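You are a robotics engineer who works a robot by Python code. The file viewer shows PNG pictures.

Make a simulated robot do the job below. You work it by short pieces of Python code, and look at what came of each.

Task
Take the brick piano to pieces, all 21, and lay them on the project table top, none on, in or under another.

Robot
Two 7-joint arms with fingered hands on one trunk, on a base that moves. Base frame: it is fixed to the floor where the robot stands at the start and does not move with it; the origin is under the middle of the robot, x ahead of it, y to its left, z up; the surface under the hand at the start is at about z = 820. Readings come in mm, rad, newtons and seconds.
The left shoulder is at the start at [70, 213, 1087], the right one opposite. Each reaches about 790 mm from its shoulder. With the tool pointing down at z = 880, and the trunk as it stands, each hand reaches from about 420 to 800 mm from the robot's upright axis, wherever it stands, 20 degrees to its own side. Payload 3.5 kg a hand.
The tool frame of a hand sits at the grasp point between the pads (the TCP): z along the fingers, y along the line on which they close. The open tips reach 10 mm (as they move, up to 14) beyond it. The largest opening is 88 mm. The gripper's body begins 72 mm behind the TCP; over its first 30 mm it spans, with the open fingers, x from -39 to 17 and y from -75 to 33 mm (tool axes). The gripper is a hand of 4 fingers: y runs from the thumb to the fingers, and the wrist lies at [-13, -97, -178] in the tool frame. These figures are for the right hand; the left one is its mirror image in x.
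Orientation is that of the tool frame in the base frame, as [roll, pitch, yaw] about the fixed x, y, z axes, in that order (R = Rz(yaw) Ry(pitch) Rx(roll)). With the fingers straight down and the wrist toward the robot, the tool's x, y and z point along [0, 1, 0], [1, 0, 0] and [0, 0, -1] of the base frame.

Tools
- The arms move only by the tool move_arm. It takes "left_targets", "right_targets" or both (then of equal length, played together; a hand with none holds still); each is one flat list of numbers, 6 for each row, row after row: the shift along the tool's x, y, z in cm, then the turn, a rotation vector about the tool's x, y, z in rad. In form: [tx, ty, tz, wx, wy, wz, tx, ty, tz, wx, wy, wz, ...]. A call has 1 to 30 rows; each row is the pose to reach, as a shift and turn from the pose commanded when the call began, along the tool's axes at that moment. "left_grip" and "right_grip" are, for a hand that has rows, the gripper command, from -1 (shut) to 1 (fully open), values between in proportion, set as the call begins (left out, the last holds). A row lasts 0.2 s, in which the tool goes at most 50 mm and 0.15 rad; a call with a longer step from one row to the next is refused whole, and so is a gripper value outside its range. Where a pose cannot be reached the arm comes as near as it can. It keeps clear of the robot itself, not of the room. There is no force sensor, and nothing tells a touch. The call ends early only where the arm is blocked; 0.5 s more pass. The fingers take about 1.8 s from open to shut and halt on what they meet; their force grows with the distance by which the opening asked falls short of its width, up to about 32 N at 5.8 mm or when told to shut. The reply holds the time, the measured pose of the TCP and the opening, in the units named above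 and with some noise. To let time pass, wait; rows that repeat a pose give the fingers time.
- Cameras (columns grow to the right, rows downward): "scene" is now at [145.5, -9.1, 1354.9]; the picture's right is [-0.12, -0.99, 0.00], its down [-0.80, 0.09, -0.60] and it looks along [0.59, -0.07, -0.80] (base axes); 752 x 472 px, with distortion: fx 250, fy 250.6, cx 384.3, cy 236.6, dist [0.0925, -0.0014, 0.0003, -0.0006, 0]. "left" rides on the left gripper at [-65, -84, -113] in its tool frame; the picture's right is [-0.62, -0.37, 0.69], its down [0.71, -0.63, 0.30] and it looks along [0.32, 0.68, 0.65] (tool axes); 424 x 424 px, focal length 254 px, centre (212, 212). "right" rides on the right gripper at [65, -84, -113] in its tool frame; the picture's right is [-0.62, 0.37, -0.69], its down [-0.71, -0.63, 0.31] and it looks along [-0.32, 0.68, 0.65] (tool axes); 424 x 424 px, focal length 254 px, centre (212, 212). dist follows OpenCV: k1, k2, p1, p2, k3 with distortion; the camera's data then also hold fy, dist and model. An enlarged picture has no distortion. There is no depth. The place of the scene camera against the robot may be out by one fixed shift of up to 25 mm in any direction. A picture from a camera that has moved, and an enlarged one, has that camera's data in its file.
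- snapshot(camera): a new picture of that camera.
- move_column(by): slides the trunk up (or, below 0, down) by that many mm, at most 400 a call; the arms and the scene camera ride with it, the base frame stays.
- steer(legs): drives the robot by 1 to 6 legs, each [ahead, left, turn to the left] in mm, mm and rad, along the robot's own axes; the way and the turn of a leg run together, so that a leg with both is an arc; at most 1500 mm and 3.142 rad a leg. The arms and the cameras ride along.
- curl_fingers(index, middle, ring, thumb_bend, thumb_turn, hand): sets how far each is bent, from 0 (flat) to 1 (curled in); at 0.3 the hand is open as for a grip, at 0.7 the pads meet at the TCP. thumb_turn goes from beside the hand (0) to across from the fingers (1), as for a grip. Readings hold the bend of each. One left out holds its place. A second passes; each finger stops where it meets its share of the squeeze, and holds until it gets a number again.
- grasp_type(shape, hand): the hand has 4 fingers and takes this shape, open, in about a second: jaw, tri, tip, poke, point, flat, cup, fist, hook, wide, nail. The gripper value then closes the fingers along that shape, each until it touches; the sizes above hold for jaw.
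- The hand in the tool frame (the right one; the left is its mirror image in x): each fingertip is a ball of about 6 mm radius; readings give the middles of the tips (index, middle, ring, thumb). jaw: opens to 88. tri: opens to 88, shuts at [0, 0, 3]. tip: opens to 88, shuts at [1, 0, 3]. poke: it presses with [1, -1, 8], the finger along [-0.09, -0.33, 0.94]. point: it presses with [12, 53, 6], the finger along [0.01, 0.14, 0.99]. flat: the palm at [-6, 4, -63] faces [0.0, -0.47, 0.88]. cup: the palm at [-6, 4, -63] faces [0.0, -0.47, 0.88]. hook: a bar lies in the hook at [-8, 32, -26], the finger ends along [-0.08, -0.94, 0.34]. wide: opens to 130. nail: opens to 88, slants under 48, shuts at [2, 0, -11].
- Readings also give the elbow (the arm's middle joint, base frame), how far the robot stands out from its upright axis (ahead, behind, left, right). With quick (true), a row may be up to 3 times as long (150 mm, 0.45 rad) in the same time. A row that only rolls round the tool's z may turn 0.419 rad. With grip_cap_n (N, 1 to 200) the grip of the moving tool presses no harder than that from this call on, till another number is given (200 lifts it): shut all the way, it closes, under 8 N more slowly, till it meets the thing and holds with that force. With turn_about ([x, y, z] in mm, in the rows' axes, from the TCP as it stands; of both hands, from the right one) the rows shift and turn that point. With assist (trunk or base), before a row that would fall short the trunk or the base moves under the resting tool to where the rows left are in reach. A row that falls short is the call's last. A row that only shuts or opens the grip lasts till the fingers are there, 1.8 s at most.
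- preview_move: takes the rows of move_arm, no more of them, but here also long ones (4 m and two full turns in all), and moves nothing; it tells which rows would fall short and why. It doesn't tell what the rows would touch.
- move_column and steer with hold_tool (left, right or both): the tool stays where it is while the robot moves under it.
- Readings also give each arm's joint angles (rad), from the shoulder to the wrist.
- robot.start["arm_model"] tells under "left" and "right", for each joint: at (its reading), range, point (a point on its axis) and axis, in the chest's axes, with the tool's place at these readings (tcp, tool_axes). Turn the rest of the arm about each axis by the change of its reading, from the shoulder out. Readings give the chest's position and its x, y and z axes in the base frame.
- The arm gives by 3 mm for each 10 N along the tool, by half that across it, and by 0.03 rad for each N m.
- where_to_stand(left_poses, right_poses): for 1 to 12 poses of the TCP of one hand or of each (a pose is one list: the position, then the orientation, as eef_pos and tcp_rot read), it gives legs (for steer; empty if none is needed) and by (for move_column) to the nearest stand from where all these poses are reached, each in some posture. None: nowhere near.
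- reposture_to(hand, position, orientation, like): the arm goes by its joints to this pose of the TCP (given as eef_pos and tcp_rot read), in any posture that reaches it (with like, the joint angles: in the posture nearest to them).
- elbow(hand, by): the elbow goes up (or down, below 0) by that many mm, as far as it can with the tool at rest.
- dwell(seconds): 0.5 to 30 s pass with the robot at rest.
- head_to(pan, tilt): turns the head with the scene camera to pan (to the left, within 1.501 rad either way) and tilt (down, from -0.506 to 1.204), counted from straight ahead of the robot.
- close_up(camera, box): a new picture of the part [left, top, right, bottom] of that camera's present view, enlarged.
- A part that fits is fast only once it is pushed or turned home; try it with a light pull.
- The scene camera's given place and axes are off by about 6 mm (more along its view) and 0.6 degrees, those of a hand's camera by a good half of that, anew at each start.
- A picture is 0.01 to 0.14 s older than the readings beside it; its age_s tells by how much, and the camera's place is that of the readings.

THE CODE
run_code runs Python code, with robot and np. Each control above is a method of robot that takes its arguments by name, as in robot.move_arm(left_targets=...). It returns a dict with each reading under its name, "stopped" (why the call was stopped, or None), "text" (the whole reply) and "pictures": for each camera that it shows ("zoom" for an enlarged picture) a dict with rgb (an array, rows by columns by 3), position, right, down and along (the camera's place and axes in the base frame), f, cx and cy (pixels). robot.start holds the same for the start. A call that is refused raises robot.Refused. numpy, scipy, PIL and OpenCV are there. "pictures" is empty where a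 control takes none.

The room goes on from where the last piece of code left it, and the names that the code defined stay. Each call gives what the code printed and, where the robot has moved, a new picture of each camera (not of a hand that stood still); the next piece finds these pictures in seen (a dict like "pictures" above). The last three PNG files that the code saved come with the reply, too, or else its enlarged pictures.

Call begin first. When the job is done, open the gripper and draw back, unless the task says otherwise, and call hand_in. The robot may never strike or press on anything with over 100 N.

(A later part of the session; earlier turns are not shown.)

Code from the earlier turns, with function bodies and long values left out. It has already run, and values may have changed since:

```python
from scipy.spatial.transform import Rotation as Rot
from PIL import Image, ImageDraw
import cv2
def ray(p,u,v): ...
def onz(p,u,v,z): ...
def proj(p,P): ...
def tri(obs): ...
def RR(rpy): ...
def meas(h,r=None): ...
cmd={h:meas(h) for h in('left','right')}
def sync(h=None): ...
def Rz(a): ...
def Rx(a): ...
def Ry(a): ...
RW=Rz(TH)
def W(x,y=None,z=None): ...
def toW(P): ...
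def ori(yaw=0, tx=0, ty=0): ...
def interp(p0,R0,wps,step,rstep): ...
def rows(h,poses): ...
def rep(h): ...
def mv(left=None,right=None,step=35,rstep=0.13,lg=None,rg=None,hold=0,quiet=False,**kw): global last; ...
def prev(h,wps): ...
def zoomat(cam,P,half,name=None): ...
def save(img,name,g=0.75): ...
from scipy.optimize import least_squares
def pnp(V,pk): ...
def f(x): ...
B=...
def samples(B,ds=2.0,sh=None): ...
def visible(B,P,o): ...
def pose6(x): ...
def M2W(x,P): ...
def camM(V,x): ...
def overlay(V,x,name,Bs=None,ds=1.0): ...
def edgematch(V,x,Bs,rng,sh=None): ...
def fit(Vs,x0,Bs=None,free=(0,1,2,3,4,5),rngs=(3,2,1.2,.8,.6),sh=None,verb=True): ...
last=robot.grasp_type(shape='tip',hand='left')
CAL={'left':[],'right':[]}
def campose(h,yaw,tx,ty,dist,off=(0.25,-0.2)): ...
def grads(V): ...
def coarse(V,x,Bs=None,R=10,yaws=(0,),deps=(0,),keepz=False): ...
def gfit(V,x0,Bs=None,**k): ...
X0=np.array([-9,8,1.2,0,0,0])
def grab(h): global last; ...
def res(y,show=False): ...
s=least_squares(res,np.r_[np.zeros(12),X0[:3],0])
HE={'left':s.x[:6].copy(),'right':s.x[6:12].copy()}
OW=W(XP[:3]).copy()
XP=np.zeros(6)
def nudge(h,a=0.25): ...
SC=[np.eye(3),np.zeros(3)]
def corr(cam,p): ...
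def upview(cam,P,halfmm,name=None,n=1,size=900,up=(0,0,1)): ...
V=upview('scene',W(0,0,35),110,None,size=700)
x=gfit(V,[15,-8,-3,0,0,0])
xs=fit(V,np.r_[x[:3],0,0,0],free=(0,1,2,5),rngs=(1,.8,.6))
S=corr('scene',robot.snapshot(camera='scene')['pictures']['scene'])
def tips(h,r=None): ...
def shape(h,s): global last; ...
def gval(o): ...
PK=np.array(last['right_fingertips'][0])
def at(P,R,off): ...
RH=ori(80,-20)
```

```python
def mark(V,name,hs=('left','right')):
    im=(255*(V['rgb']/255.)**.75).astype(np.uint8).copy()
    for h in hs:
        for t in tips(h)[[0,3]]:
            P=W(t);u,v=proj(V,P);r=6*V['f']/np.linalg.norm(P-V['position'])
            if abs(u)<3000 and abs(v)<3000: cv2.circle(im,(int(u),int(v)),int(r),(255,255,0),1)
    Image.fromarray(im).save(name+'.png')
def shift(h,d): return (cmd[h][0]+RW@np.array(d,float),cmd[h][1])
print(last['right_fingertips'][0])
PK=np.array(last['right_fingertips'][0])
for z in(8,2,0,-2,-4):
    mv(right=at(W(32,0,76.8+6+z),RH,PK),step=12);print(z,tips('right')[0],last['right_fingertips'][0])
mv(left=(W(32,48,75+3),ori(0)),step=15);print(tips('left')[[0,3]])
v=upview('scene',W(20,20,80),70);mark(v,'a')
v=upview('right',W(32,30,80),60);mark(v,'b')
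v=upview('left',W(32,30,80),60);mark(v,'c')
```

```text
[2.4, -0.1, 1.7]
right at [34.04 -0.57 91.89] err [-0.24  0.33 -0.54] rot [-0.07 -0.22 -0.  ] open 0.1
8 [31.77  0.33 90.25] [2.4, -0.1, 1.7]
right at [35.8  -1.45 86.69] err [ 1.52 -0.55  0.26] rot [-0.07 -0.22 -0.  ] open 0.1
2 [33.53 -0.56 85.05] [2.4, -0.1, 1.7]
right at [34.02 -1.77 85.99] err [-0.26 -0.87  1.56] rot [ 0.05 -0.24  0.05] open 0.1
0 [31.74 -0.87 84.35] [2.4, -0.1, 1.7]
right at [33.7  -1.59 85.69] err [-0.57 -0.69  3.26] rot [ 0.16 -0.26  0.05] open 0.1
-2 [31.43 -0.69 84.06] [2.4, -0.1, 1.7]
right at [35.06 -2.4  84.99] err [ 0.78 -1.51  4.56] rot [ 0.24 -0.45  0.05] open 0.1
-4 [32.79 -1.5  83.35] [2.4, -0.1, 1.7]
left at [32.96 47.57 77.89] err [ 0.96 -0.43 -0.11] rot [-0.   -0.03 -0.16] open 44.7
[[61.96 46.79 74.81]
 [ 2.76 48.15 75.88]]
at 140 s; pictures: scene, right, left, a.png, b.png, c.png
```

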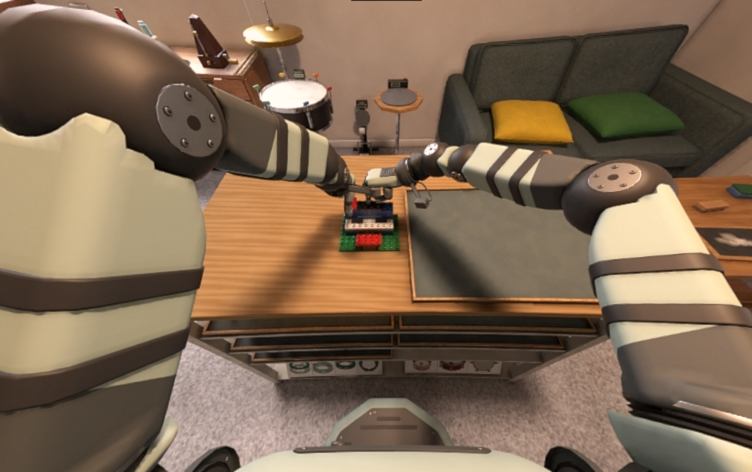

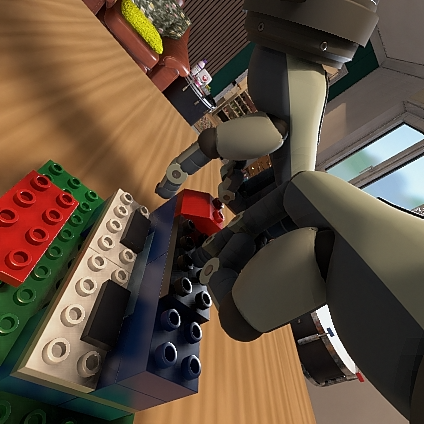

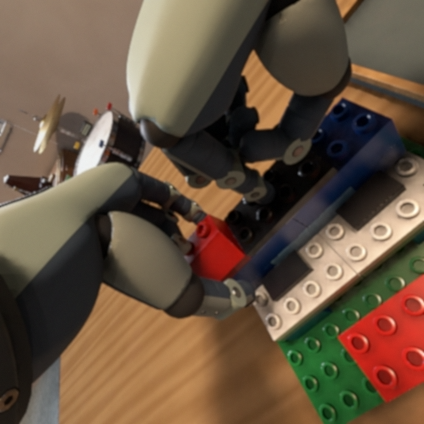

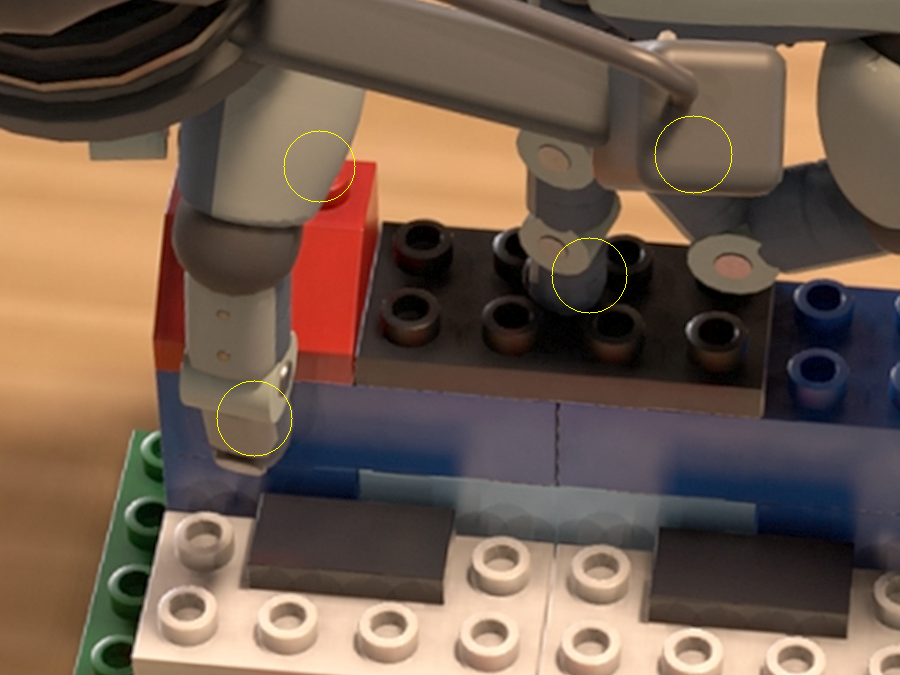

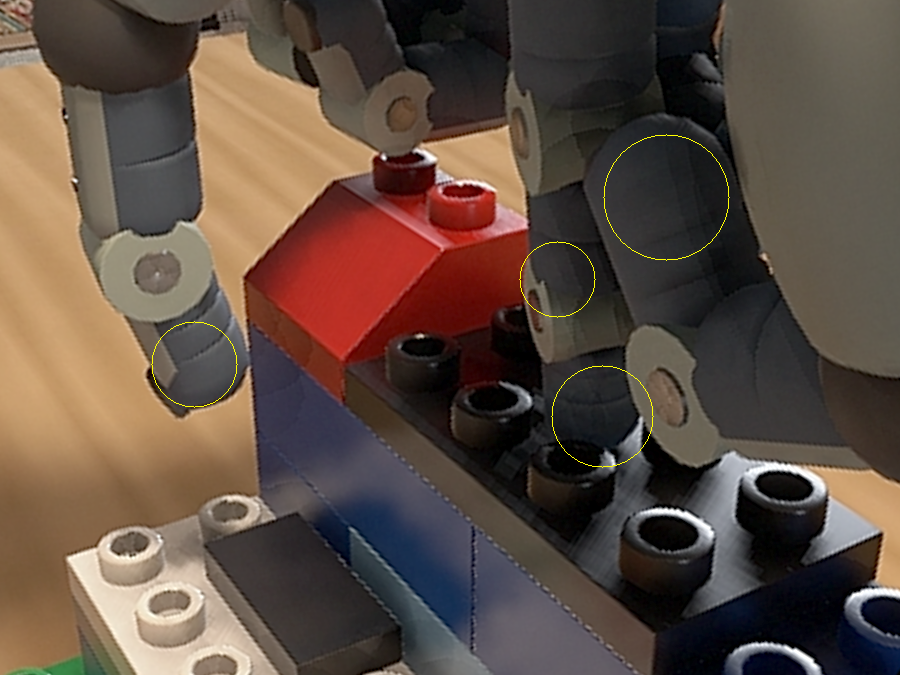

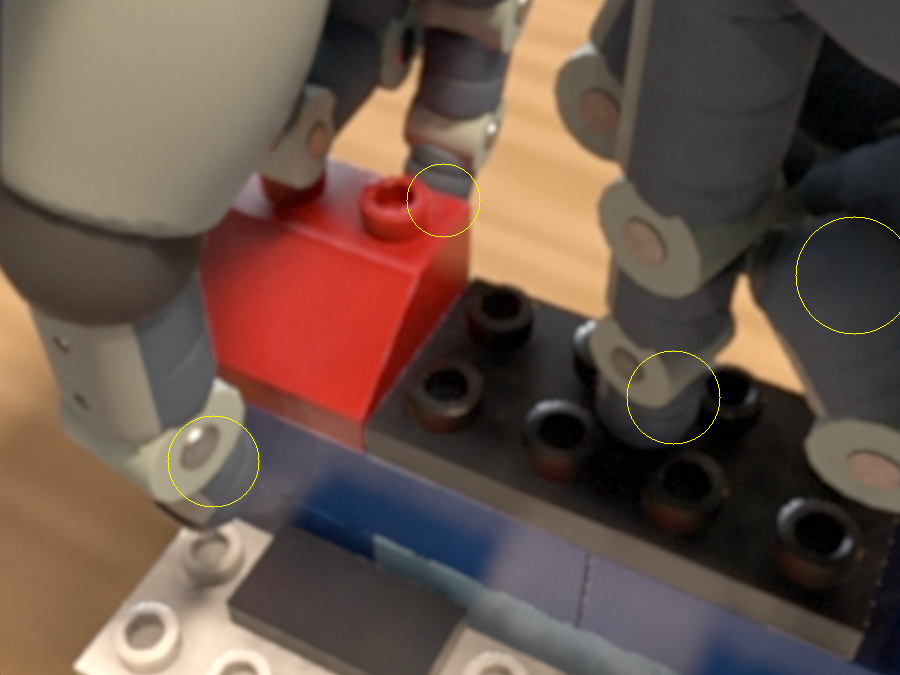

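```python
print(last['text'])
def locate(cams=('left','right'),Bs=None,half=90,c=(0,0,30),name=None,R=8,yaws=(0,)):
    xs=[]
    for h in cams:
        V=upview(h,M2W(XP,c),half,None,size=700)
        x=coarse(V,XP,Bs,R=R,yaws=yaws)
        x=fit(V,x,Bs,rngs=(1.5,1.2,1,.8,.6),verb=False);xs.append(x);print(h,'sees model at',x[:3],np.degrees(x[3:]))
        if name: overlay(V,x,name+h,Bs,ds=3)
    return np.mean(xs,0)
x=locate(('left','right','scene'))
```

```text
time_s: 140.3
left_eef_pos: [615.7, 294.5, 897.3]
left_tcp_rot: [3.141, 0.0, 1.502]
left_opening: 44.7
left_shape: tip
left_bend: [0.49, 0.93, 0.95, 0.5, 1.0]
left_fingertips: [[-0.7, 29.0, 3.1], [7.1, -2.5, -38.9], [19.7, -5.6, -46.4], [0.5, -30.2, 2.0]]
left_joint angles: [2.368, -0.161, 0.225, 1.627, 0.201, -0.093, 0.171]
left_elbow: [310.4, 382.1, 1276.4]
right_eef_pos: [614.6, 244.1, 904.2]
right_tcp_rot: [2.786, 0.005, 2.9]
right_opening: 0.1
right_shape: poke
right_bend: [0.7, 0.93, 0.95, 1.0, 1.0]
right_fingertips: [[1.7, 1.2, 2.9], [-7.4, -3.0, -39.7], [-21.5, -5.7, -45.1], [5.2, -2.5, -34.0]]
right_joint angles: [1.794, 0.262, 0.953, 1.119, -0.014, -0.641, -1.438]
right_elbow: [348.3, -48.2, 1136.7]
left joints allow a turn about the tool's z of: [1.745, -0.524]
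trunk travel left (down, up): [-650.0, 190.0]
robot x, y, heading: [7.9, 243.6, -0.065]
stands out: [649.0, 265.0, 273.0, 346.0]
chest position: [11.6, 241.2, 1086.6]
chest axes: [[0.9978, -0.0659, -0.0027], [0.0659, 0.9978, 0.0009], [0.0027, -0.0011, 1.0]]
head pan, tilt: [-0.002, 0.901]
left sees model at [-0.36  2.05  0.5 ] [-0.23  0.16  0.17]
right sees model at [1.91 2.62 0.97] [0.08 0.04 0.28]
scene sees model at [0.31 1.96 0.91] [-0.63 -0.03  0.17]
at 140 s; pictures: 197_zoom.png, 199_zoom.png, 201_zoom.png
```

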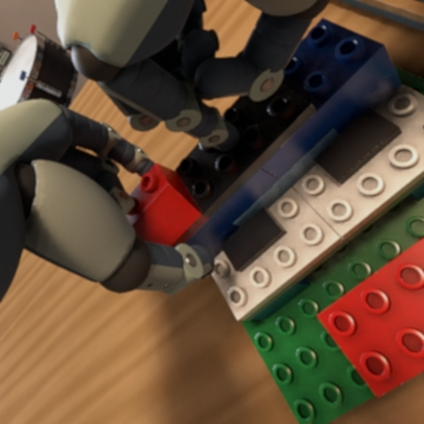

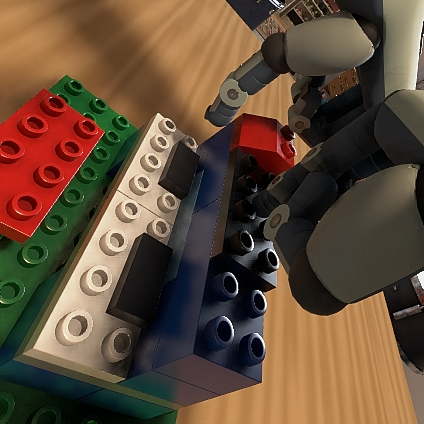

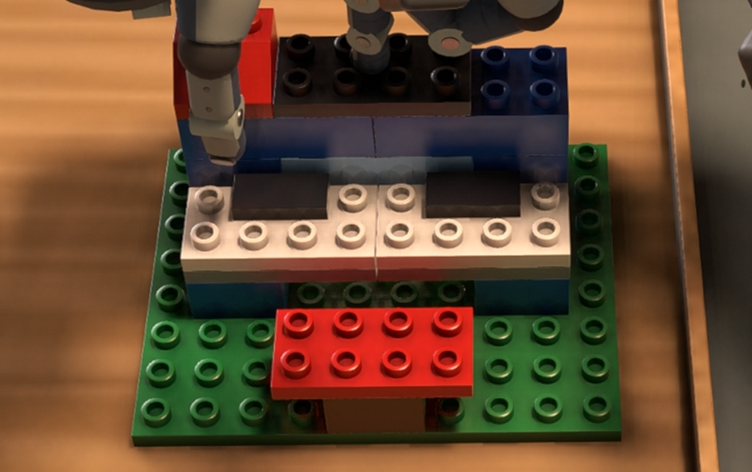

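```python
XP=np.array([0.6,2.2,0.3,0,0,0.003])
mv(left=(M2W(XP,[32,48,77]),ori(0)),step=15)
mv(lg=-1);print(tips('left')[[0,3]],last['left_fingertips'])
v=upview('right',M2W(XP,[25,45,80]),35);mark(v,'b')
v=upview('left',M2W(XP,[32,45,80]),40);mark(v,'c')
```

```text
left at [33.32 51.3  77.99] err [0.86 1.   0.69] rot [-0.   -0.03 -0.16] open 44.7
left at [33.08 51.79 77.69] err [0.63 1.49 0.39] rot [0.23 0.03 0.01] open 27.6
[[50.98 50.3  74.48]
 [12.18 51.59 76.21]] [[-1.5, 17.9, 3.2], [7.0, -2.6, -41.6], [21.3, -5.6, -48.5], [-0.2, -20.9, 1.5]]
at 142 s; pictures: scene, left, b.png, c.png
```

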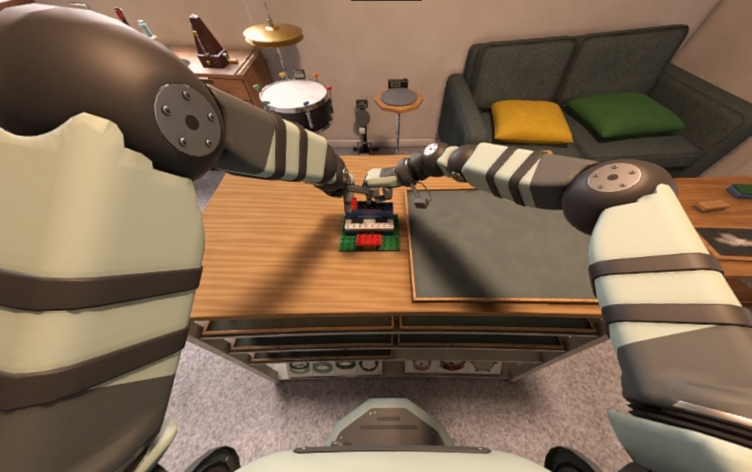

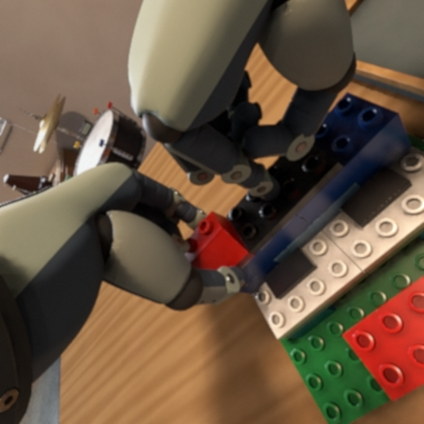

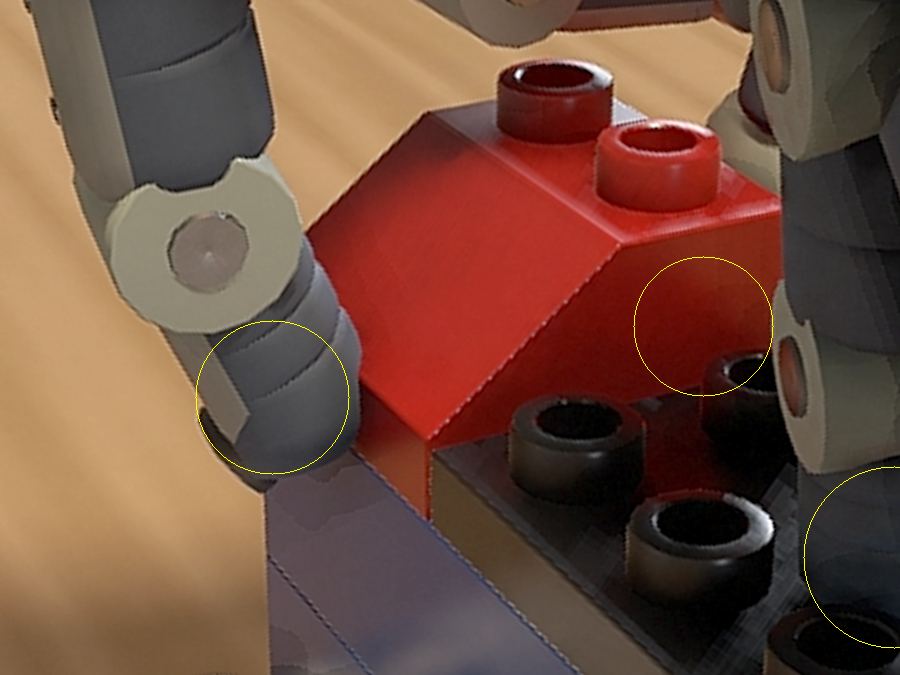

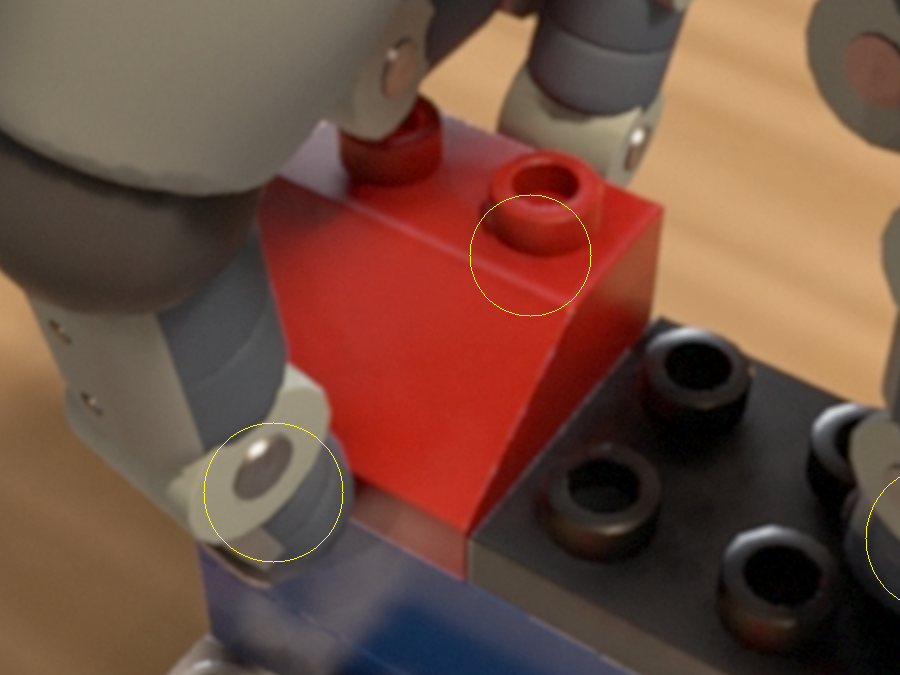

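```python
for i in range(6):
    mv(left=shift('left',[0,0,1.5]));print('   ',tips('left')[[0,3]].ravel(),'R err',(meas('right')[0]-cmd['right'][0])@RW)
v=upview('right',M2W(XP,[25,45,80]),45);mark(v,'b')
```

```text
left at [32.82 51.27 78.09] err [ 0.36  0.97 -0.71] rot [ 0.11  0.21 -0.16] open 22.3
    [51.71 51.62 74.73 13.91 51.52 75.66] R err [1.06 0.42 4.16]
left at [32.82 51.17 78.19] err [ 0.37  0.87 -2.11] rot [ 0.11  0.09 -0.16] open 22.3
    [51.72 51.52 74.87 13.92 51.42 75.73] R err [1.08 0.12 4.66]
left at [33.75 52.33 79.79] err [ 1.29  2.03 -2.01] rot [ 0.11  0.09 -0.16] open 22.2
    [52.64 52.68 76.47 14.85 52.59 77.33] R err [1.57 0.25 4.26]
left at [32.45 50.74 80.69] err [-0.01  0.45 -2.61] rot [ 0.11  0.09 -0.16] open 22.1
    [51.35 51.1  77.37 13.55 51.   78.23] R err [1.08 0.02 5.96]
left at [32.82 51.27 81.29] err [ 0.36  0.97 -3.51] rot [ 0.11  0.09 -0.16] open 22.3
    [50.91 50.52 78.36 13.91 51.52 78.83] R err [ 0.9  -0.29  6.46]
left at [31.67 50.39 83.99] err [-0.78  0.09 -2.31] rot [0.06 0.03 0.01] open 22.1
    [50.37 50.3  80.08 12.77 50.59 81.51] R err [ 1.   -0.19  6.46]
at 147 s; pictures: scene, left, b.png
```

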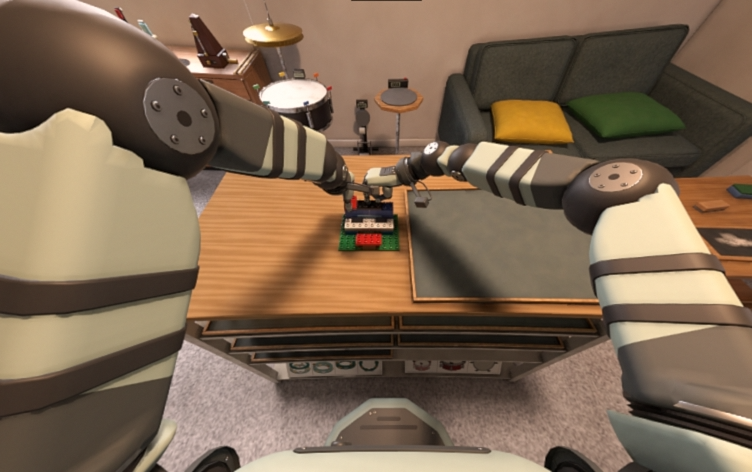

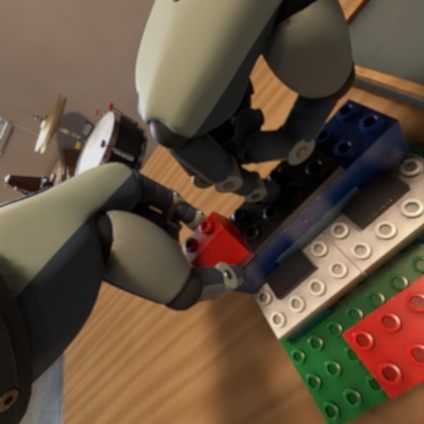

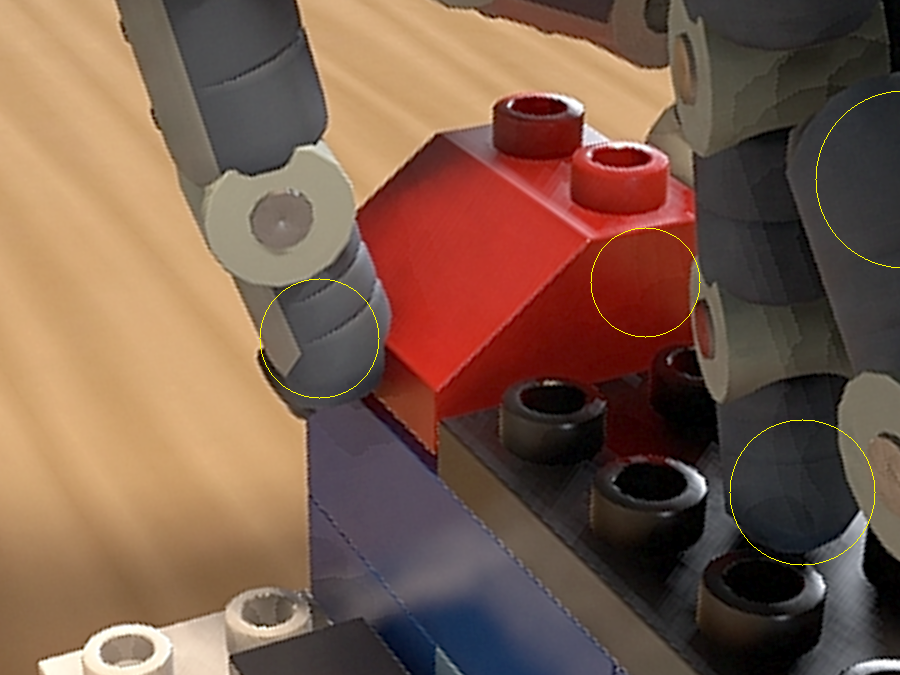

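```python
for i in range(5):
    mv(left=shift('left',[0,0,1.5]));print('   ',tips('left')[[0,3]].ravel(),'R err',(meas('right')[0]-cmd['right'][0])@RW)
v=upview('right',M2W(XP,[25,45,80]),45);mark(v,'b')
```

```text
left at [33.   51.48 88.59] err [0.55 1.18 0.79] rot [-0.   -0.09 -0.16] open 22.3
    [51.71 51.33 84.72 14.11 51.73 86.06] R err [1.27 1.73 4.06]
left at [30.88 51.74 89.99] err [-1.57  1.44  0.69] rot [-0.   -0.09 -0.16] open 22.3
    [49.59 51.59 86.12 11.99 51.99 87.46] R err [-0.75  1.9   4.36]
left at [31.9  51.51 92.19] err [-0.56  1.21  1.39] rot [-0.   -0.09 -0.16] open 22.3
    [50.6  51.35 88.32 13.   51.76 89.66] R err [-0.74  1.8   4.36]
left at [32.5  51.45 91.89] err [ 0.05  1.15 -0.41] rot [-0.   -0.09 -0.16] open 22.3
    [51.21 51.29 88.02 13.61 51.7  89.36] R err [-0.74  1.8   4.36]
left at [32.57 50.45 93.19] err [ 0.11  0.15 -0.61] rot [-0.   -0.09 -0.16] open 22.3
    [51.28 50.3  89.32 13.67 50.7  90.66] R err [-0.74  1.8   4.26]
at 151 s; pictures: scene, left, b.png
```

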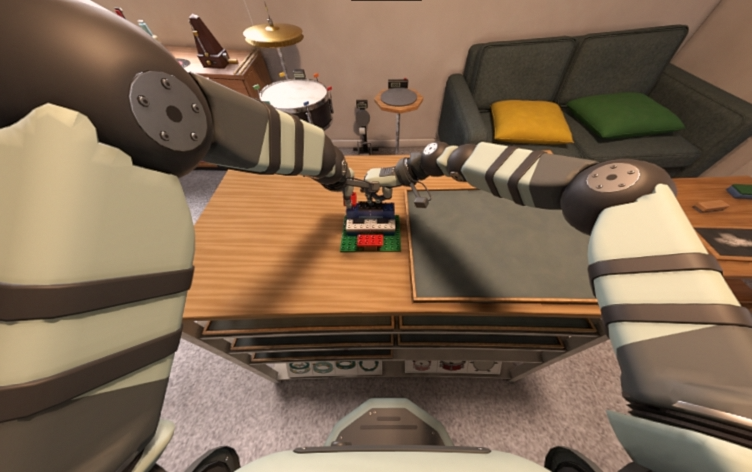

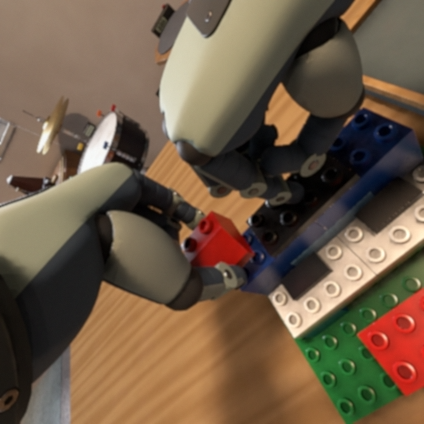

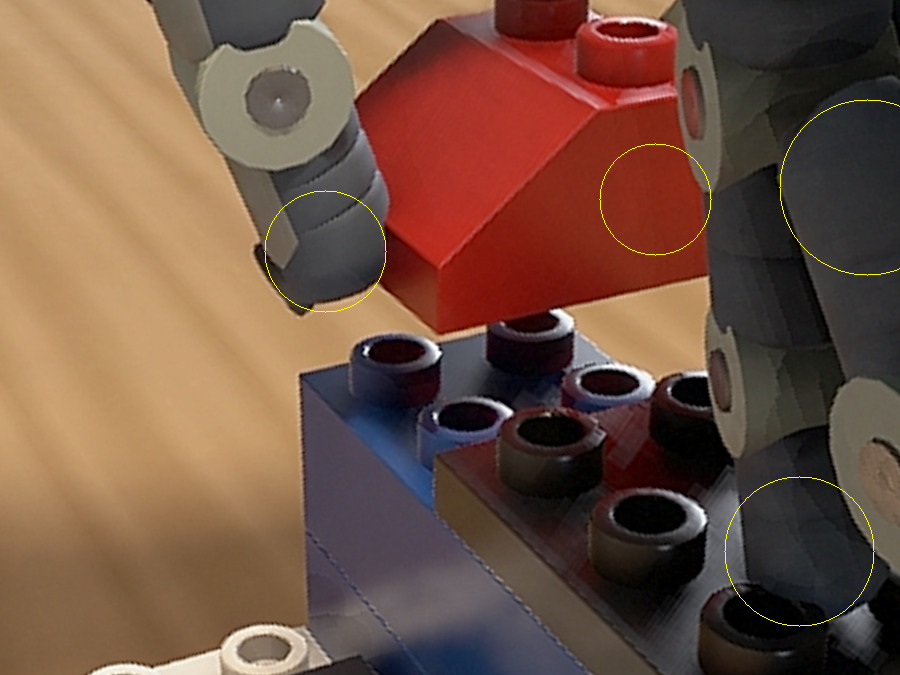

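```python
PLACED={}
def lag(h): return (meas(h)[0]-cmd[h][0])@RW
def carry(h,xy,zt,R=None,zs=125):
    R=cmd[h][1] if R is None else R
    p=toW(cmd[h][0]);zs=max(zs,p[2])
    mv(**{h:[(W(p[0],p[1],zs),cmd[h][1]),(W(xy[0],xy[1],zs),R),(W(xy[0],xy[1],zt+15),R)]},step=30,quiet=True);nudge(h)
    mv(**{h:(W(xy[0],xy[1],zt),R)},step=6)
def release(h,o,up=60):
    mv(**{h[0]+'g':gval(o)},quiet=True);mv(**{h[0]+'g':gval(o)},hold=1,quiet=True)
    mv(**{h:[shift(h,[0,0,12]),shift(h,[0,0,up])]},step=15,quiet=True);nudge(h)
print(prev('left',(W(120,410,10),ori(0))))
mv(left=shift('left',[0,10,30]),step=15)
carry('left',(120,410),9.5)
v=upview('left',W(120,410,10),45);mark(v,'a')
```

```text
every row is in reach
left fingertips at the last pose, as now bent (base frame): [[744.0, 650.0, 827.0], [725.0, 658.0, 879.0], [724.0, 672.0, 885.0], [707.0, 652.0, 828.0]]
left at [ 31.3   62.09 123.29] err [-1.16  1.79 -0.51] rot [-0.   -0.09 -0.16] open 22.3
left at [120.   409.2   10.79] err [ 0.   -0.8   1.29] rot [-0.11 -0.21 -0.16] open 22.2
at 158 s; pictures: scene, left, a.png
```

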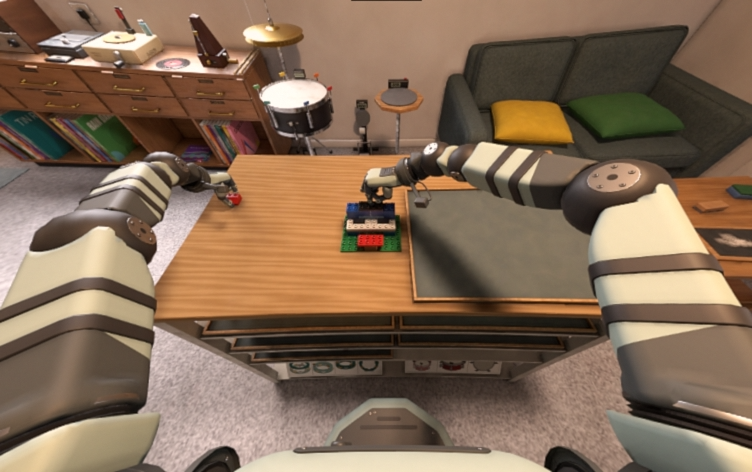

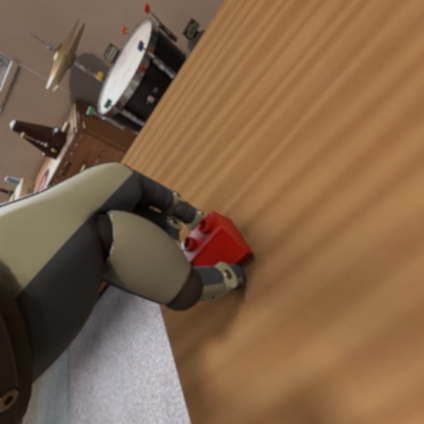

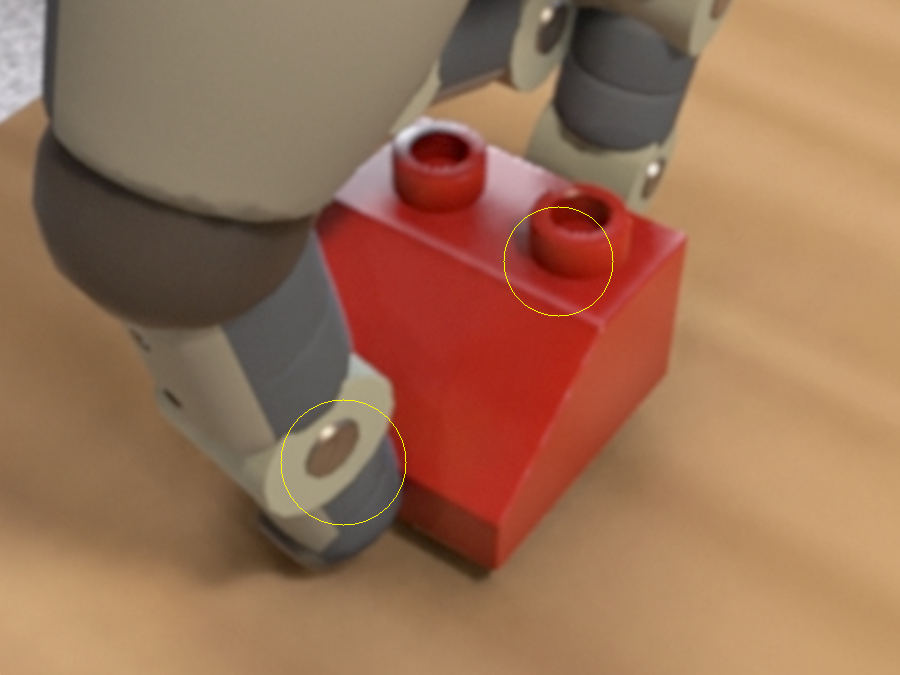

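```python
release('left',46,80);PLACED['slope']=(120,410)
for k in('slopeB','slopeF'):B.pop(k)
mv(right=shift('right',[0,0,25]),step=10);nudge('right')
XP=locate(('right','scene'),R=6);XP[2:5]=0
PK=np.array([2.0,2.0,2.5])
def press(P,R,d=4.5,h='right',pk=None):
    pk=PK*[1 if h=='right' else -1,1,1] if pk is None else pk
    P=np.array(P,float)
    mv(**{h:at(M2W(XP,P+[0,0,6+20]),R,pk)},quiet=True);nudge(h)
    mv(**{h:[at(M2W(XP,P+[0,0,6+5]),R,pk)]},step=10,quiet=True);nudge(h)
    mv(**{h:[at(M2W(XP,P+[0,0,6-d]),R,pk)]},step=3);print('tip',tips(h)[0])
press([32,-48,70.4],RH)
mv(left=[(W(32,100,130),ori(0)),(M2W(XP,[32,8,110]),ori(0))],quiet=True);nudge('left')
XP=locate(('left','right'),R=6);XP[2:5]=0
```

```text
right at [ 34.6    0.07 104.89] err [ 0.32  0.97 -0.54] rot [-0.06  0.13  0.11] open 0.1
right sees model at [-0.78 -1.25 -0.11] [-0.08  0.7  -0.21]
scene sees model at [-2.11 -2.18  0.88] [-0.63  0.03 -0.34]
right at [ 30.95 -53.89  77.69] err [-0.87 -0.98  4.13] rot [ 0.01 -0.12  0.17] open 0.1
tip [ 29.6  -53.52  75.29]
left sees model at [-1.86 -2.02  1.58] [-0.04 -0.11 -0.17]
right sees model at [-2.8  -2.14  0.93] [ 0.03  0.01 -0.27]
at 171 s; pictures: scene, right, left, 240_zoom.png, 246_zoom.png, 248_zoom.png
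```

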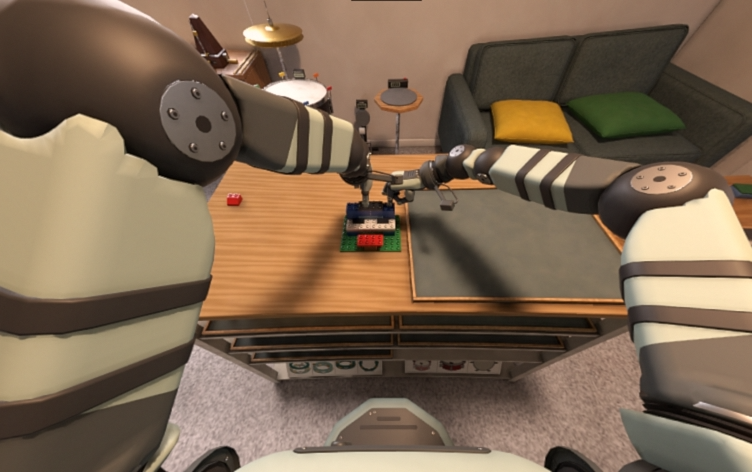

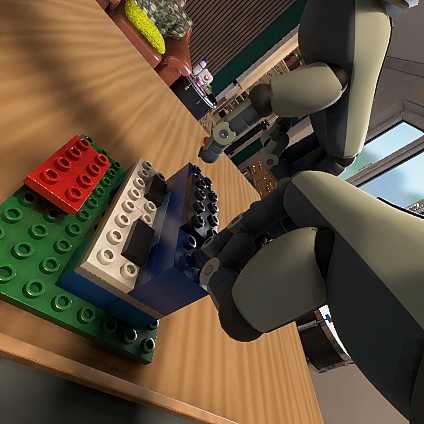

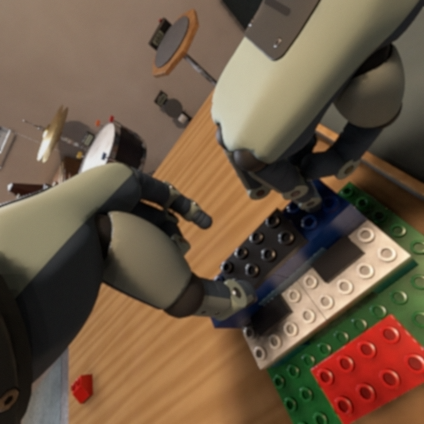

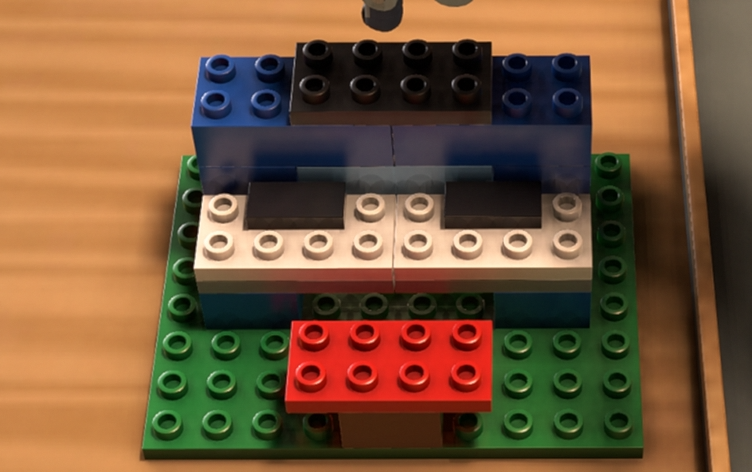

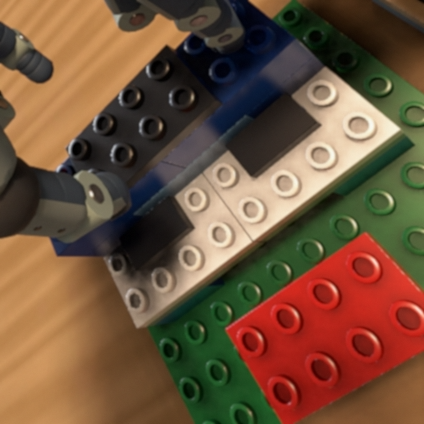

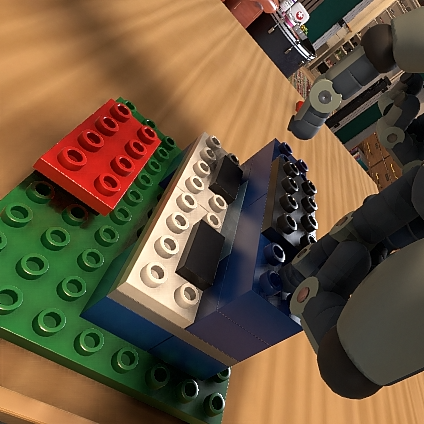

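```python
XP[2]=0.5
def MR(R): return RW@Rz(XP[5])@RW.T@R
def grip(h,g=-1,**k):
    mv(**{h[0]+'g':g},quiet=True,**k);mv(**{h[0]+'g':g},quiet=True,hold=2,**k)
    print(h,'grip',last[h+'_opening'],tips(h)[[0,3]].ravel())
def peel(h,piv,axis,deg,n=1,up=0,verb=True):
    o='left' if h=='right' else 'right'
    P=M2W(XP,piv);ax=RW@Rz(XP[5])@np.array(axis,float)
    for i in range(n):
        Q=Rot.from_rotvec(ax*np.radians(deg)).as_matrix();p,R=cmd[h]
        mv(**{h:(P+Q@(p-P)+[0,0,up],Q@R)},quiet=True);P=P+[0,0,up]
        if verb:print('lag',lag(h),np.degrees(Rot.from_matrix(meas(h)[1]@cmd[h][1].T).as_rotvec()@RW),'other',lag(o),'open',last[h+'_opening'],np.array(last[h+'_fingertips'])[[0,3]].ravel())
mv(left=(M2W(XP,[32,0,76.7]),MR(ori(0,-2))),step=12)
grip('left')
v=upview('right',M2W(XP,[25,0,72]),45);mark(v,'a')
peel('left',[16,0,70.4],[0,-1,0],2.5,4,up=0.3)
v=upview('right',M2W(XP,[25,0,72]),45);mark(v,'b')
v=upview('left',M2W(XP,[25,0,72]),50);mark(v,'c')
```

```text
left at [30.29 -1.51 75.99] err [ 0.62  0.69 -1.21] rot [0.   0.13 0.18] open 46.8
left grip 22.7 [49.19 -1.78 74.33 11.71 -2.58 73.18]
lag [ 1.04  0.3  -1.  ] [-0.11  0.28 -0.11] other [ 0.82 -0.87  3.03] open 23.4 [  0.3  19.    2.3  -0.6 -18.5   2.2]
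lag [0.68 2.96 2.22] [ 0.11 -0.14 -0.17] other [ 1.02 -0.85  3.03] open 17.8 [-4.5 -0.4 -3.5 -0.3 -4.8 -2.5]
lag [1.15 2.66 3.96] [0.29 0.07 0.06] other [ 1.02 -0.85  3.13] open 6.4 [ -1.7   0.8   1.    0.  -11.5   2.5]
lag [1.63 1.17 0.21] [ 0.23 -0.01 -0.23] other [ 1.99 -0.29  4.53] open 2.0 [ -7.1 -23.4 -12.8   1.6  11.5  -7. ]
at 178 s; pictures: scene, left, a.png, b.png, c.png
```

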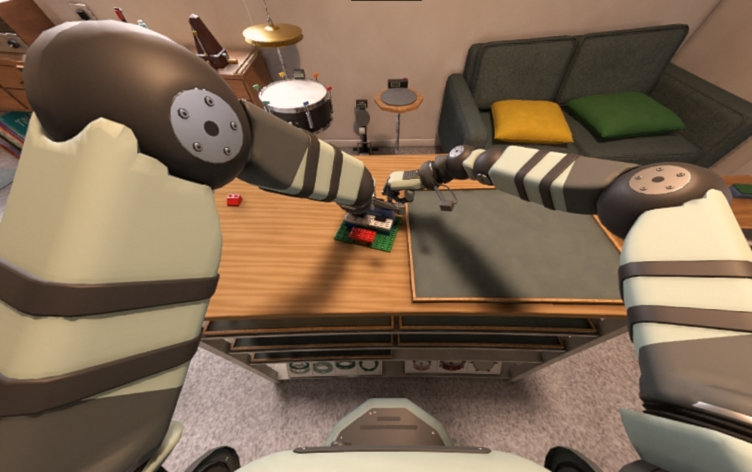

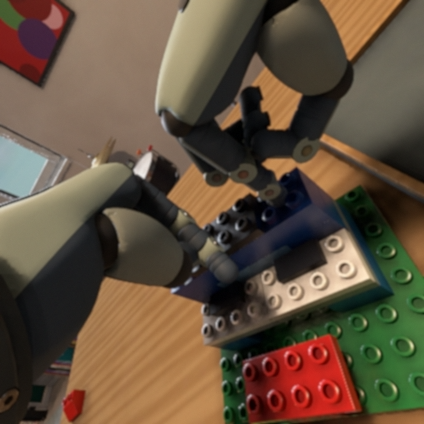

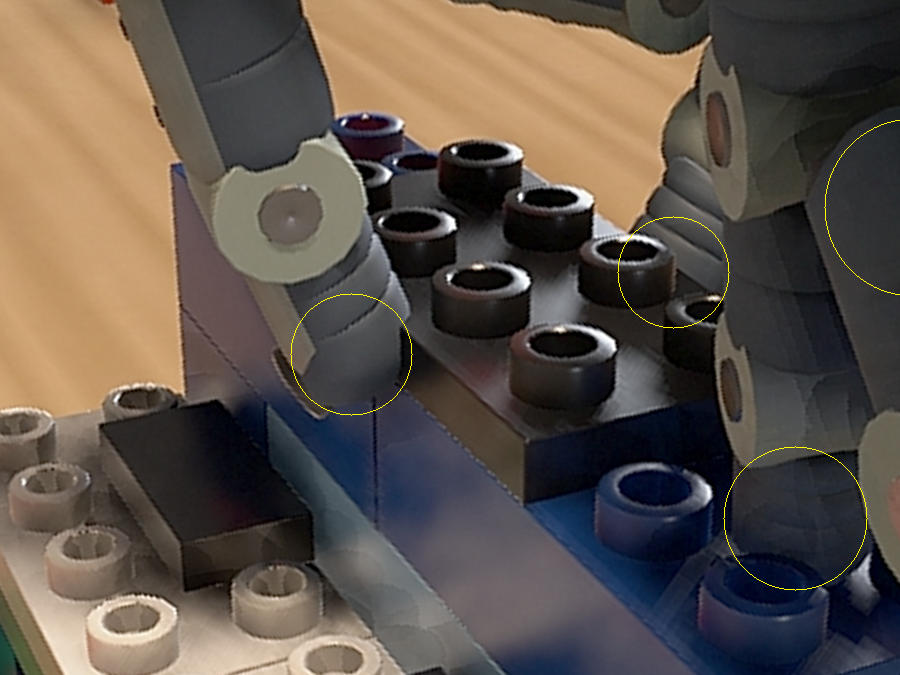

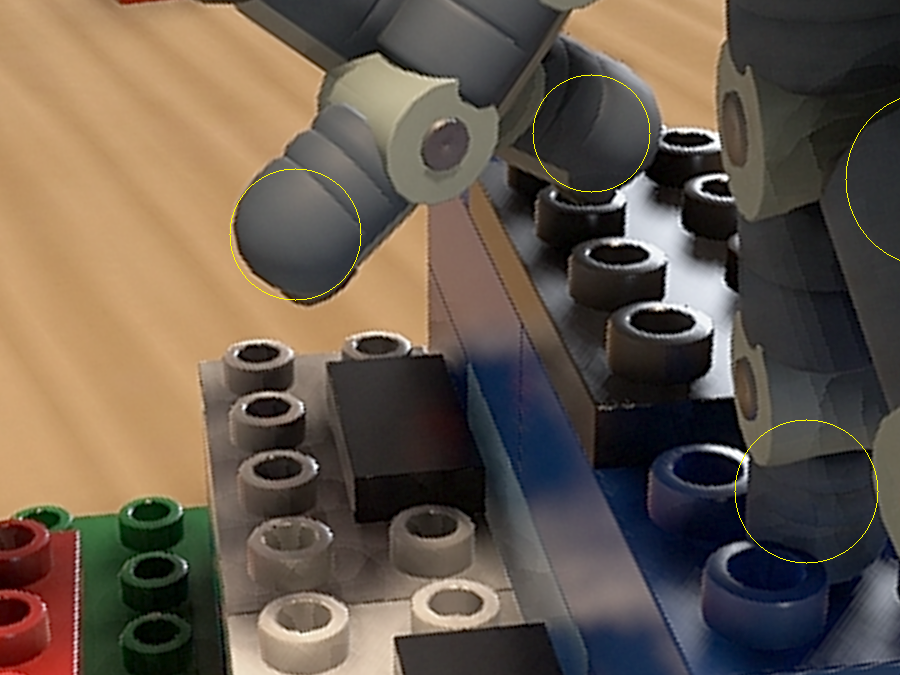

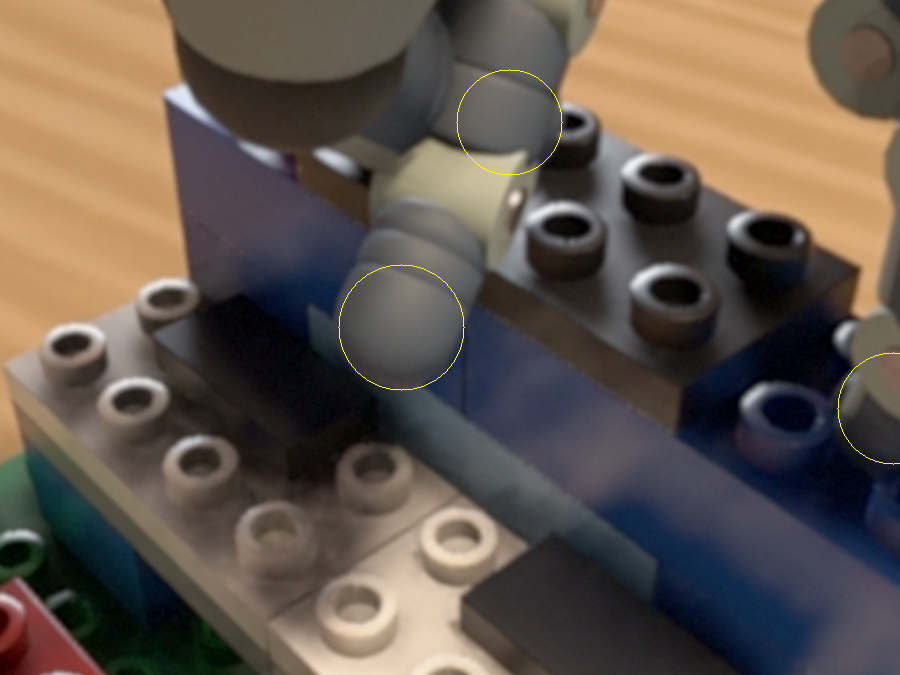

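```python
mv(left=shift('left',[0,0,25]),step=8)
mv(left=(W(25,15,115),ori(0)),lg=gval(46));mv(lg=gval(46),hold=3);nudge('left')
print(last['left_fingertips'],lag('right'))
XP[:2]+=[-8,3]
x=locate(('left','right','scene'),R=12,yaws=(-16,-14,-12,-10,-8,-6),name='o')
```

```text
left at [ 29.61  -1.76 106.99] err [1.27 0.44 0.91] rot [ 0.12  0.11 -0.23] open 0.0
left at [ 25.78  15.22 113.99] err [ 0.78  0.22 -1.01] rot [0.11 0.26 0.13] open 45.0
left at [ 26.    14.84 115.59] err [ 1.   -0.16  0.59] rot [0.11 0.26 0.13] open 45.0
[[-0.3, 29.4, 3.2], [8.1, -2.6, -40.7], [20.9, -5.3, -46.6], [0.1, -30.2, 2.1]] [ 1.79 -0.3   4.53]
left sees model at [-5.04 -4.72 -0.59] [  0.09  -0.13 -16.38]
right sees model at [-3.17 -3.55 -1.01] [ -0.24  -0.58 -15.18]
scene sees model at [1.21 9.6  0.69] [ -0.93  -1.37 -16.84]
at 183 s; pictures: scene, left, oleft.png, oright.png, oscene.png
```

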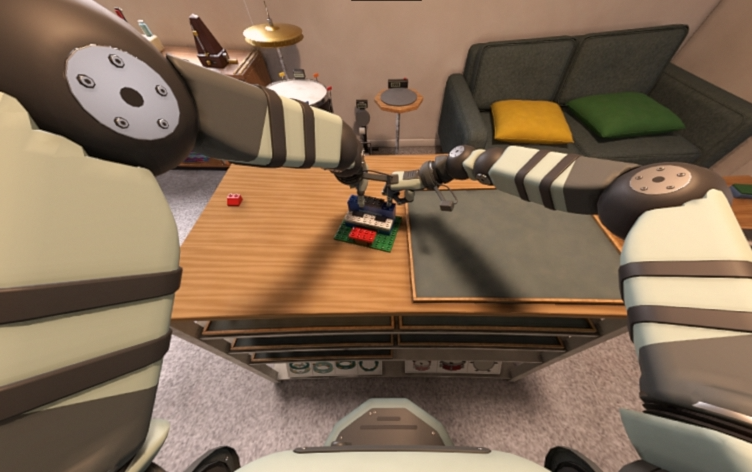

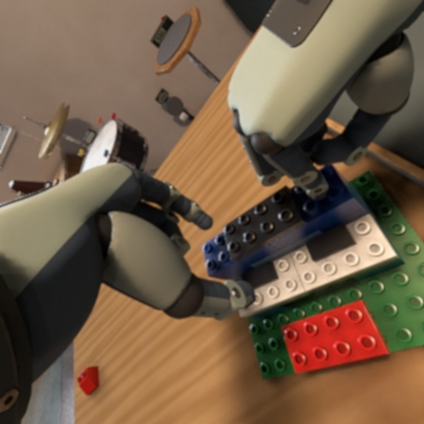

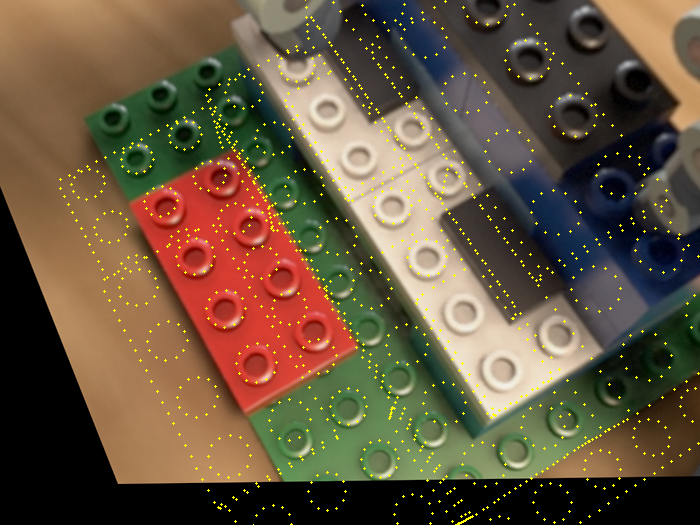

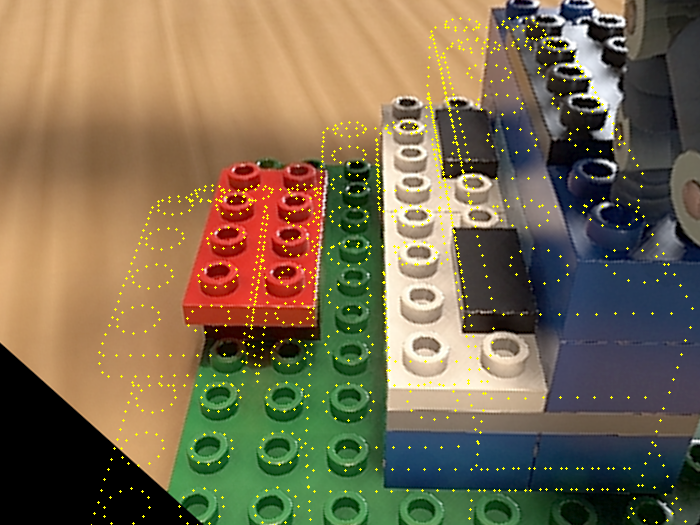

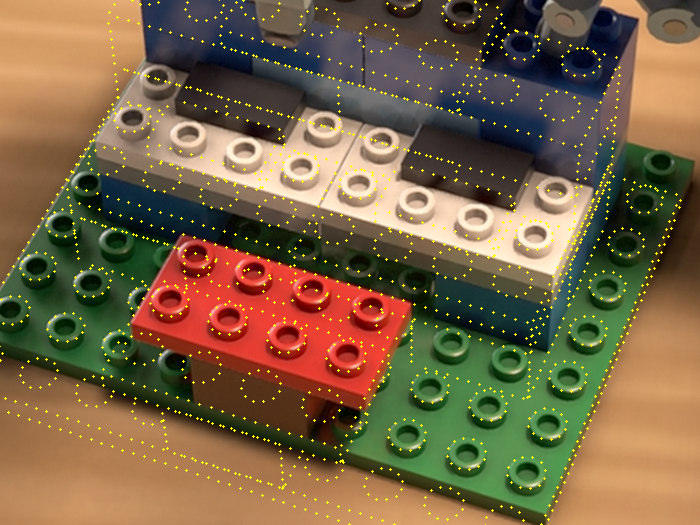

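```python
XP=np.array([12.4,4.9,0.5,0,0,np.radians(-16)])
x=locate(('left','right','scene'),R=6,yaws=(-1,0,1),name='o')
```

```text
left sees model at [14.24  5.6   1.  ] [  0.08   0.12 -16.55]
right sees model at [16.78  5.42  0.52] [  0.09  -0.12 -16.57]
scene sees model at [16.03  5.08  0.8 ] [ -0.66  -0.04 -16.62]
at 183 s; pictures: oleft.png, oright.png, oscene.png
```

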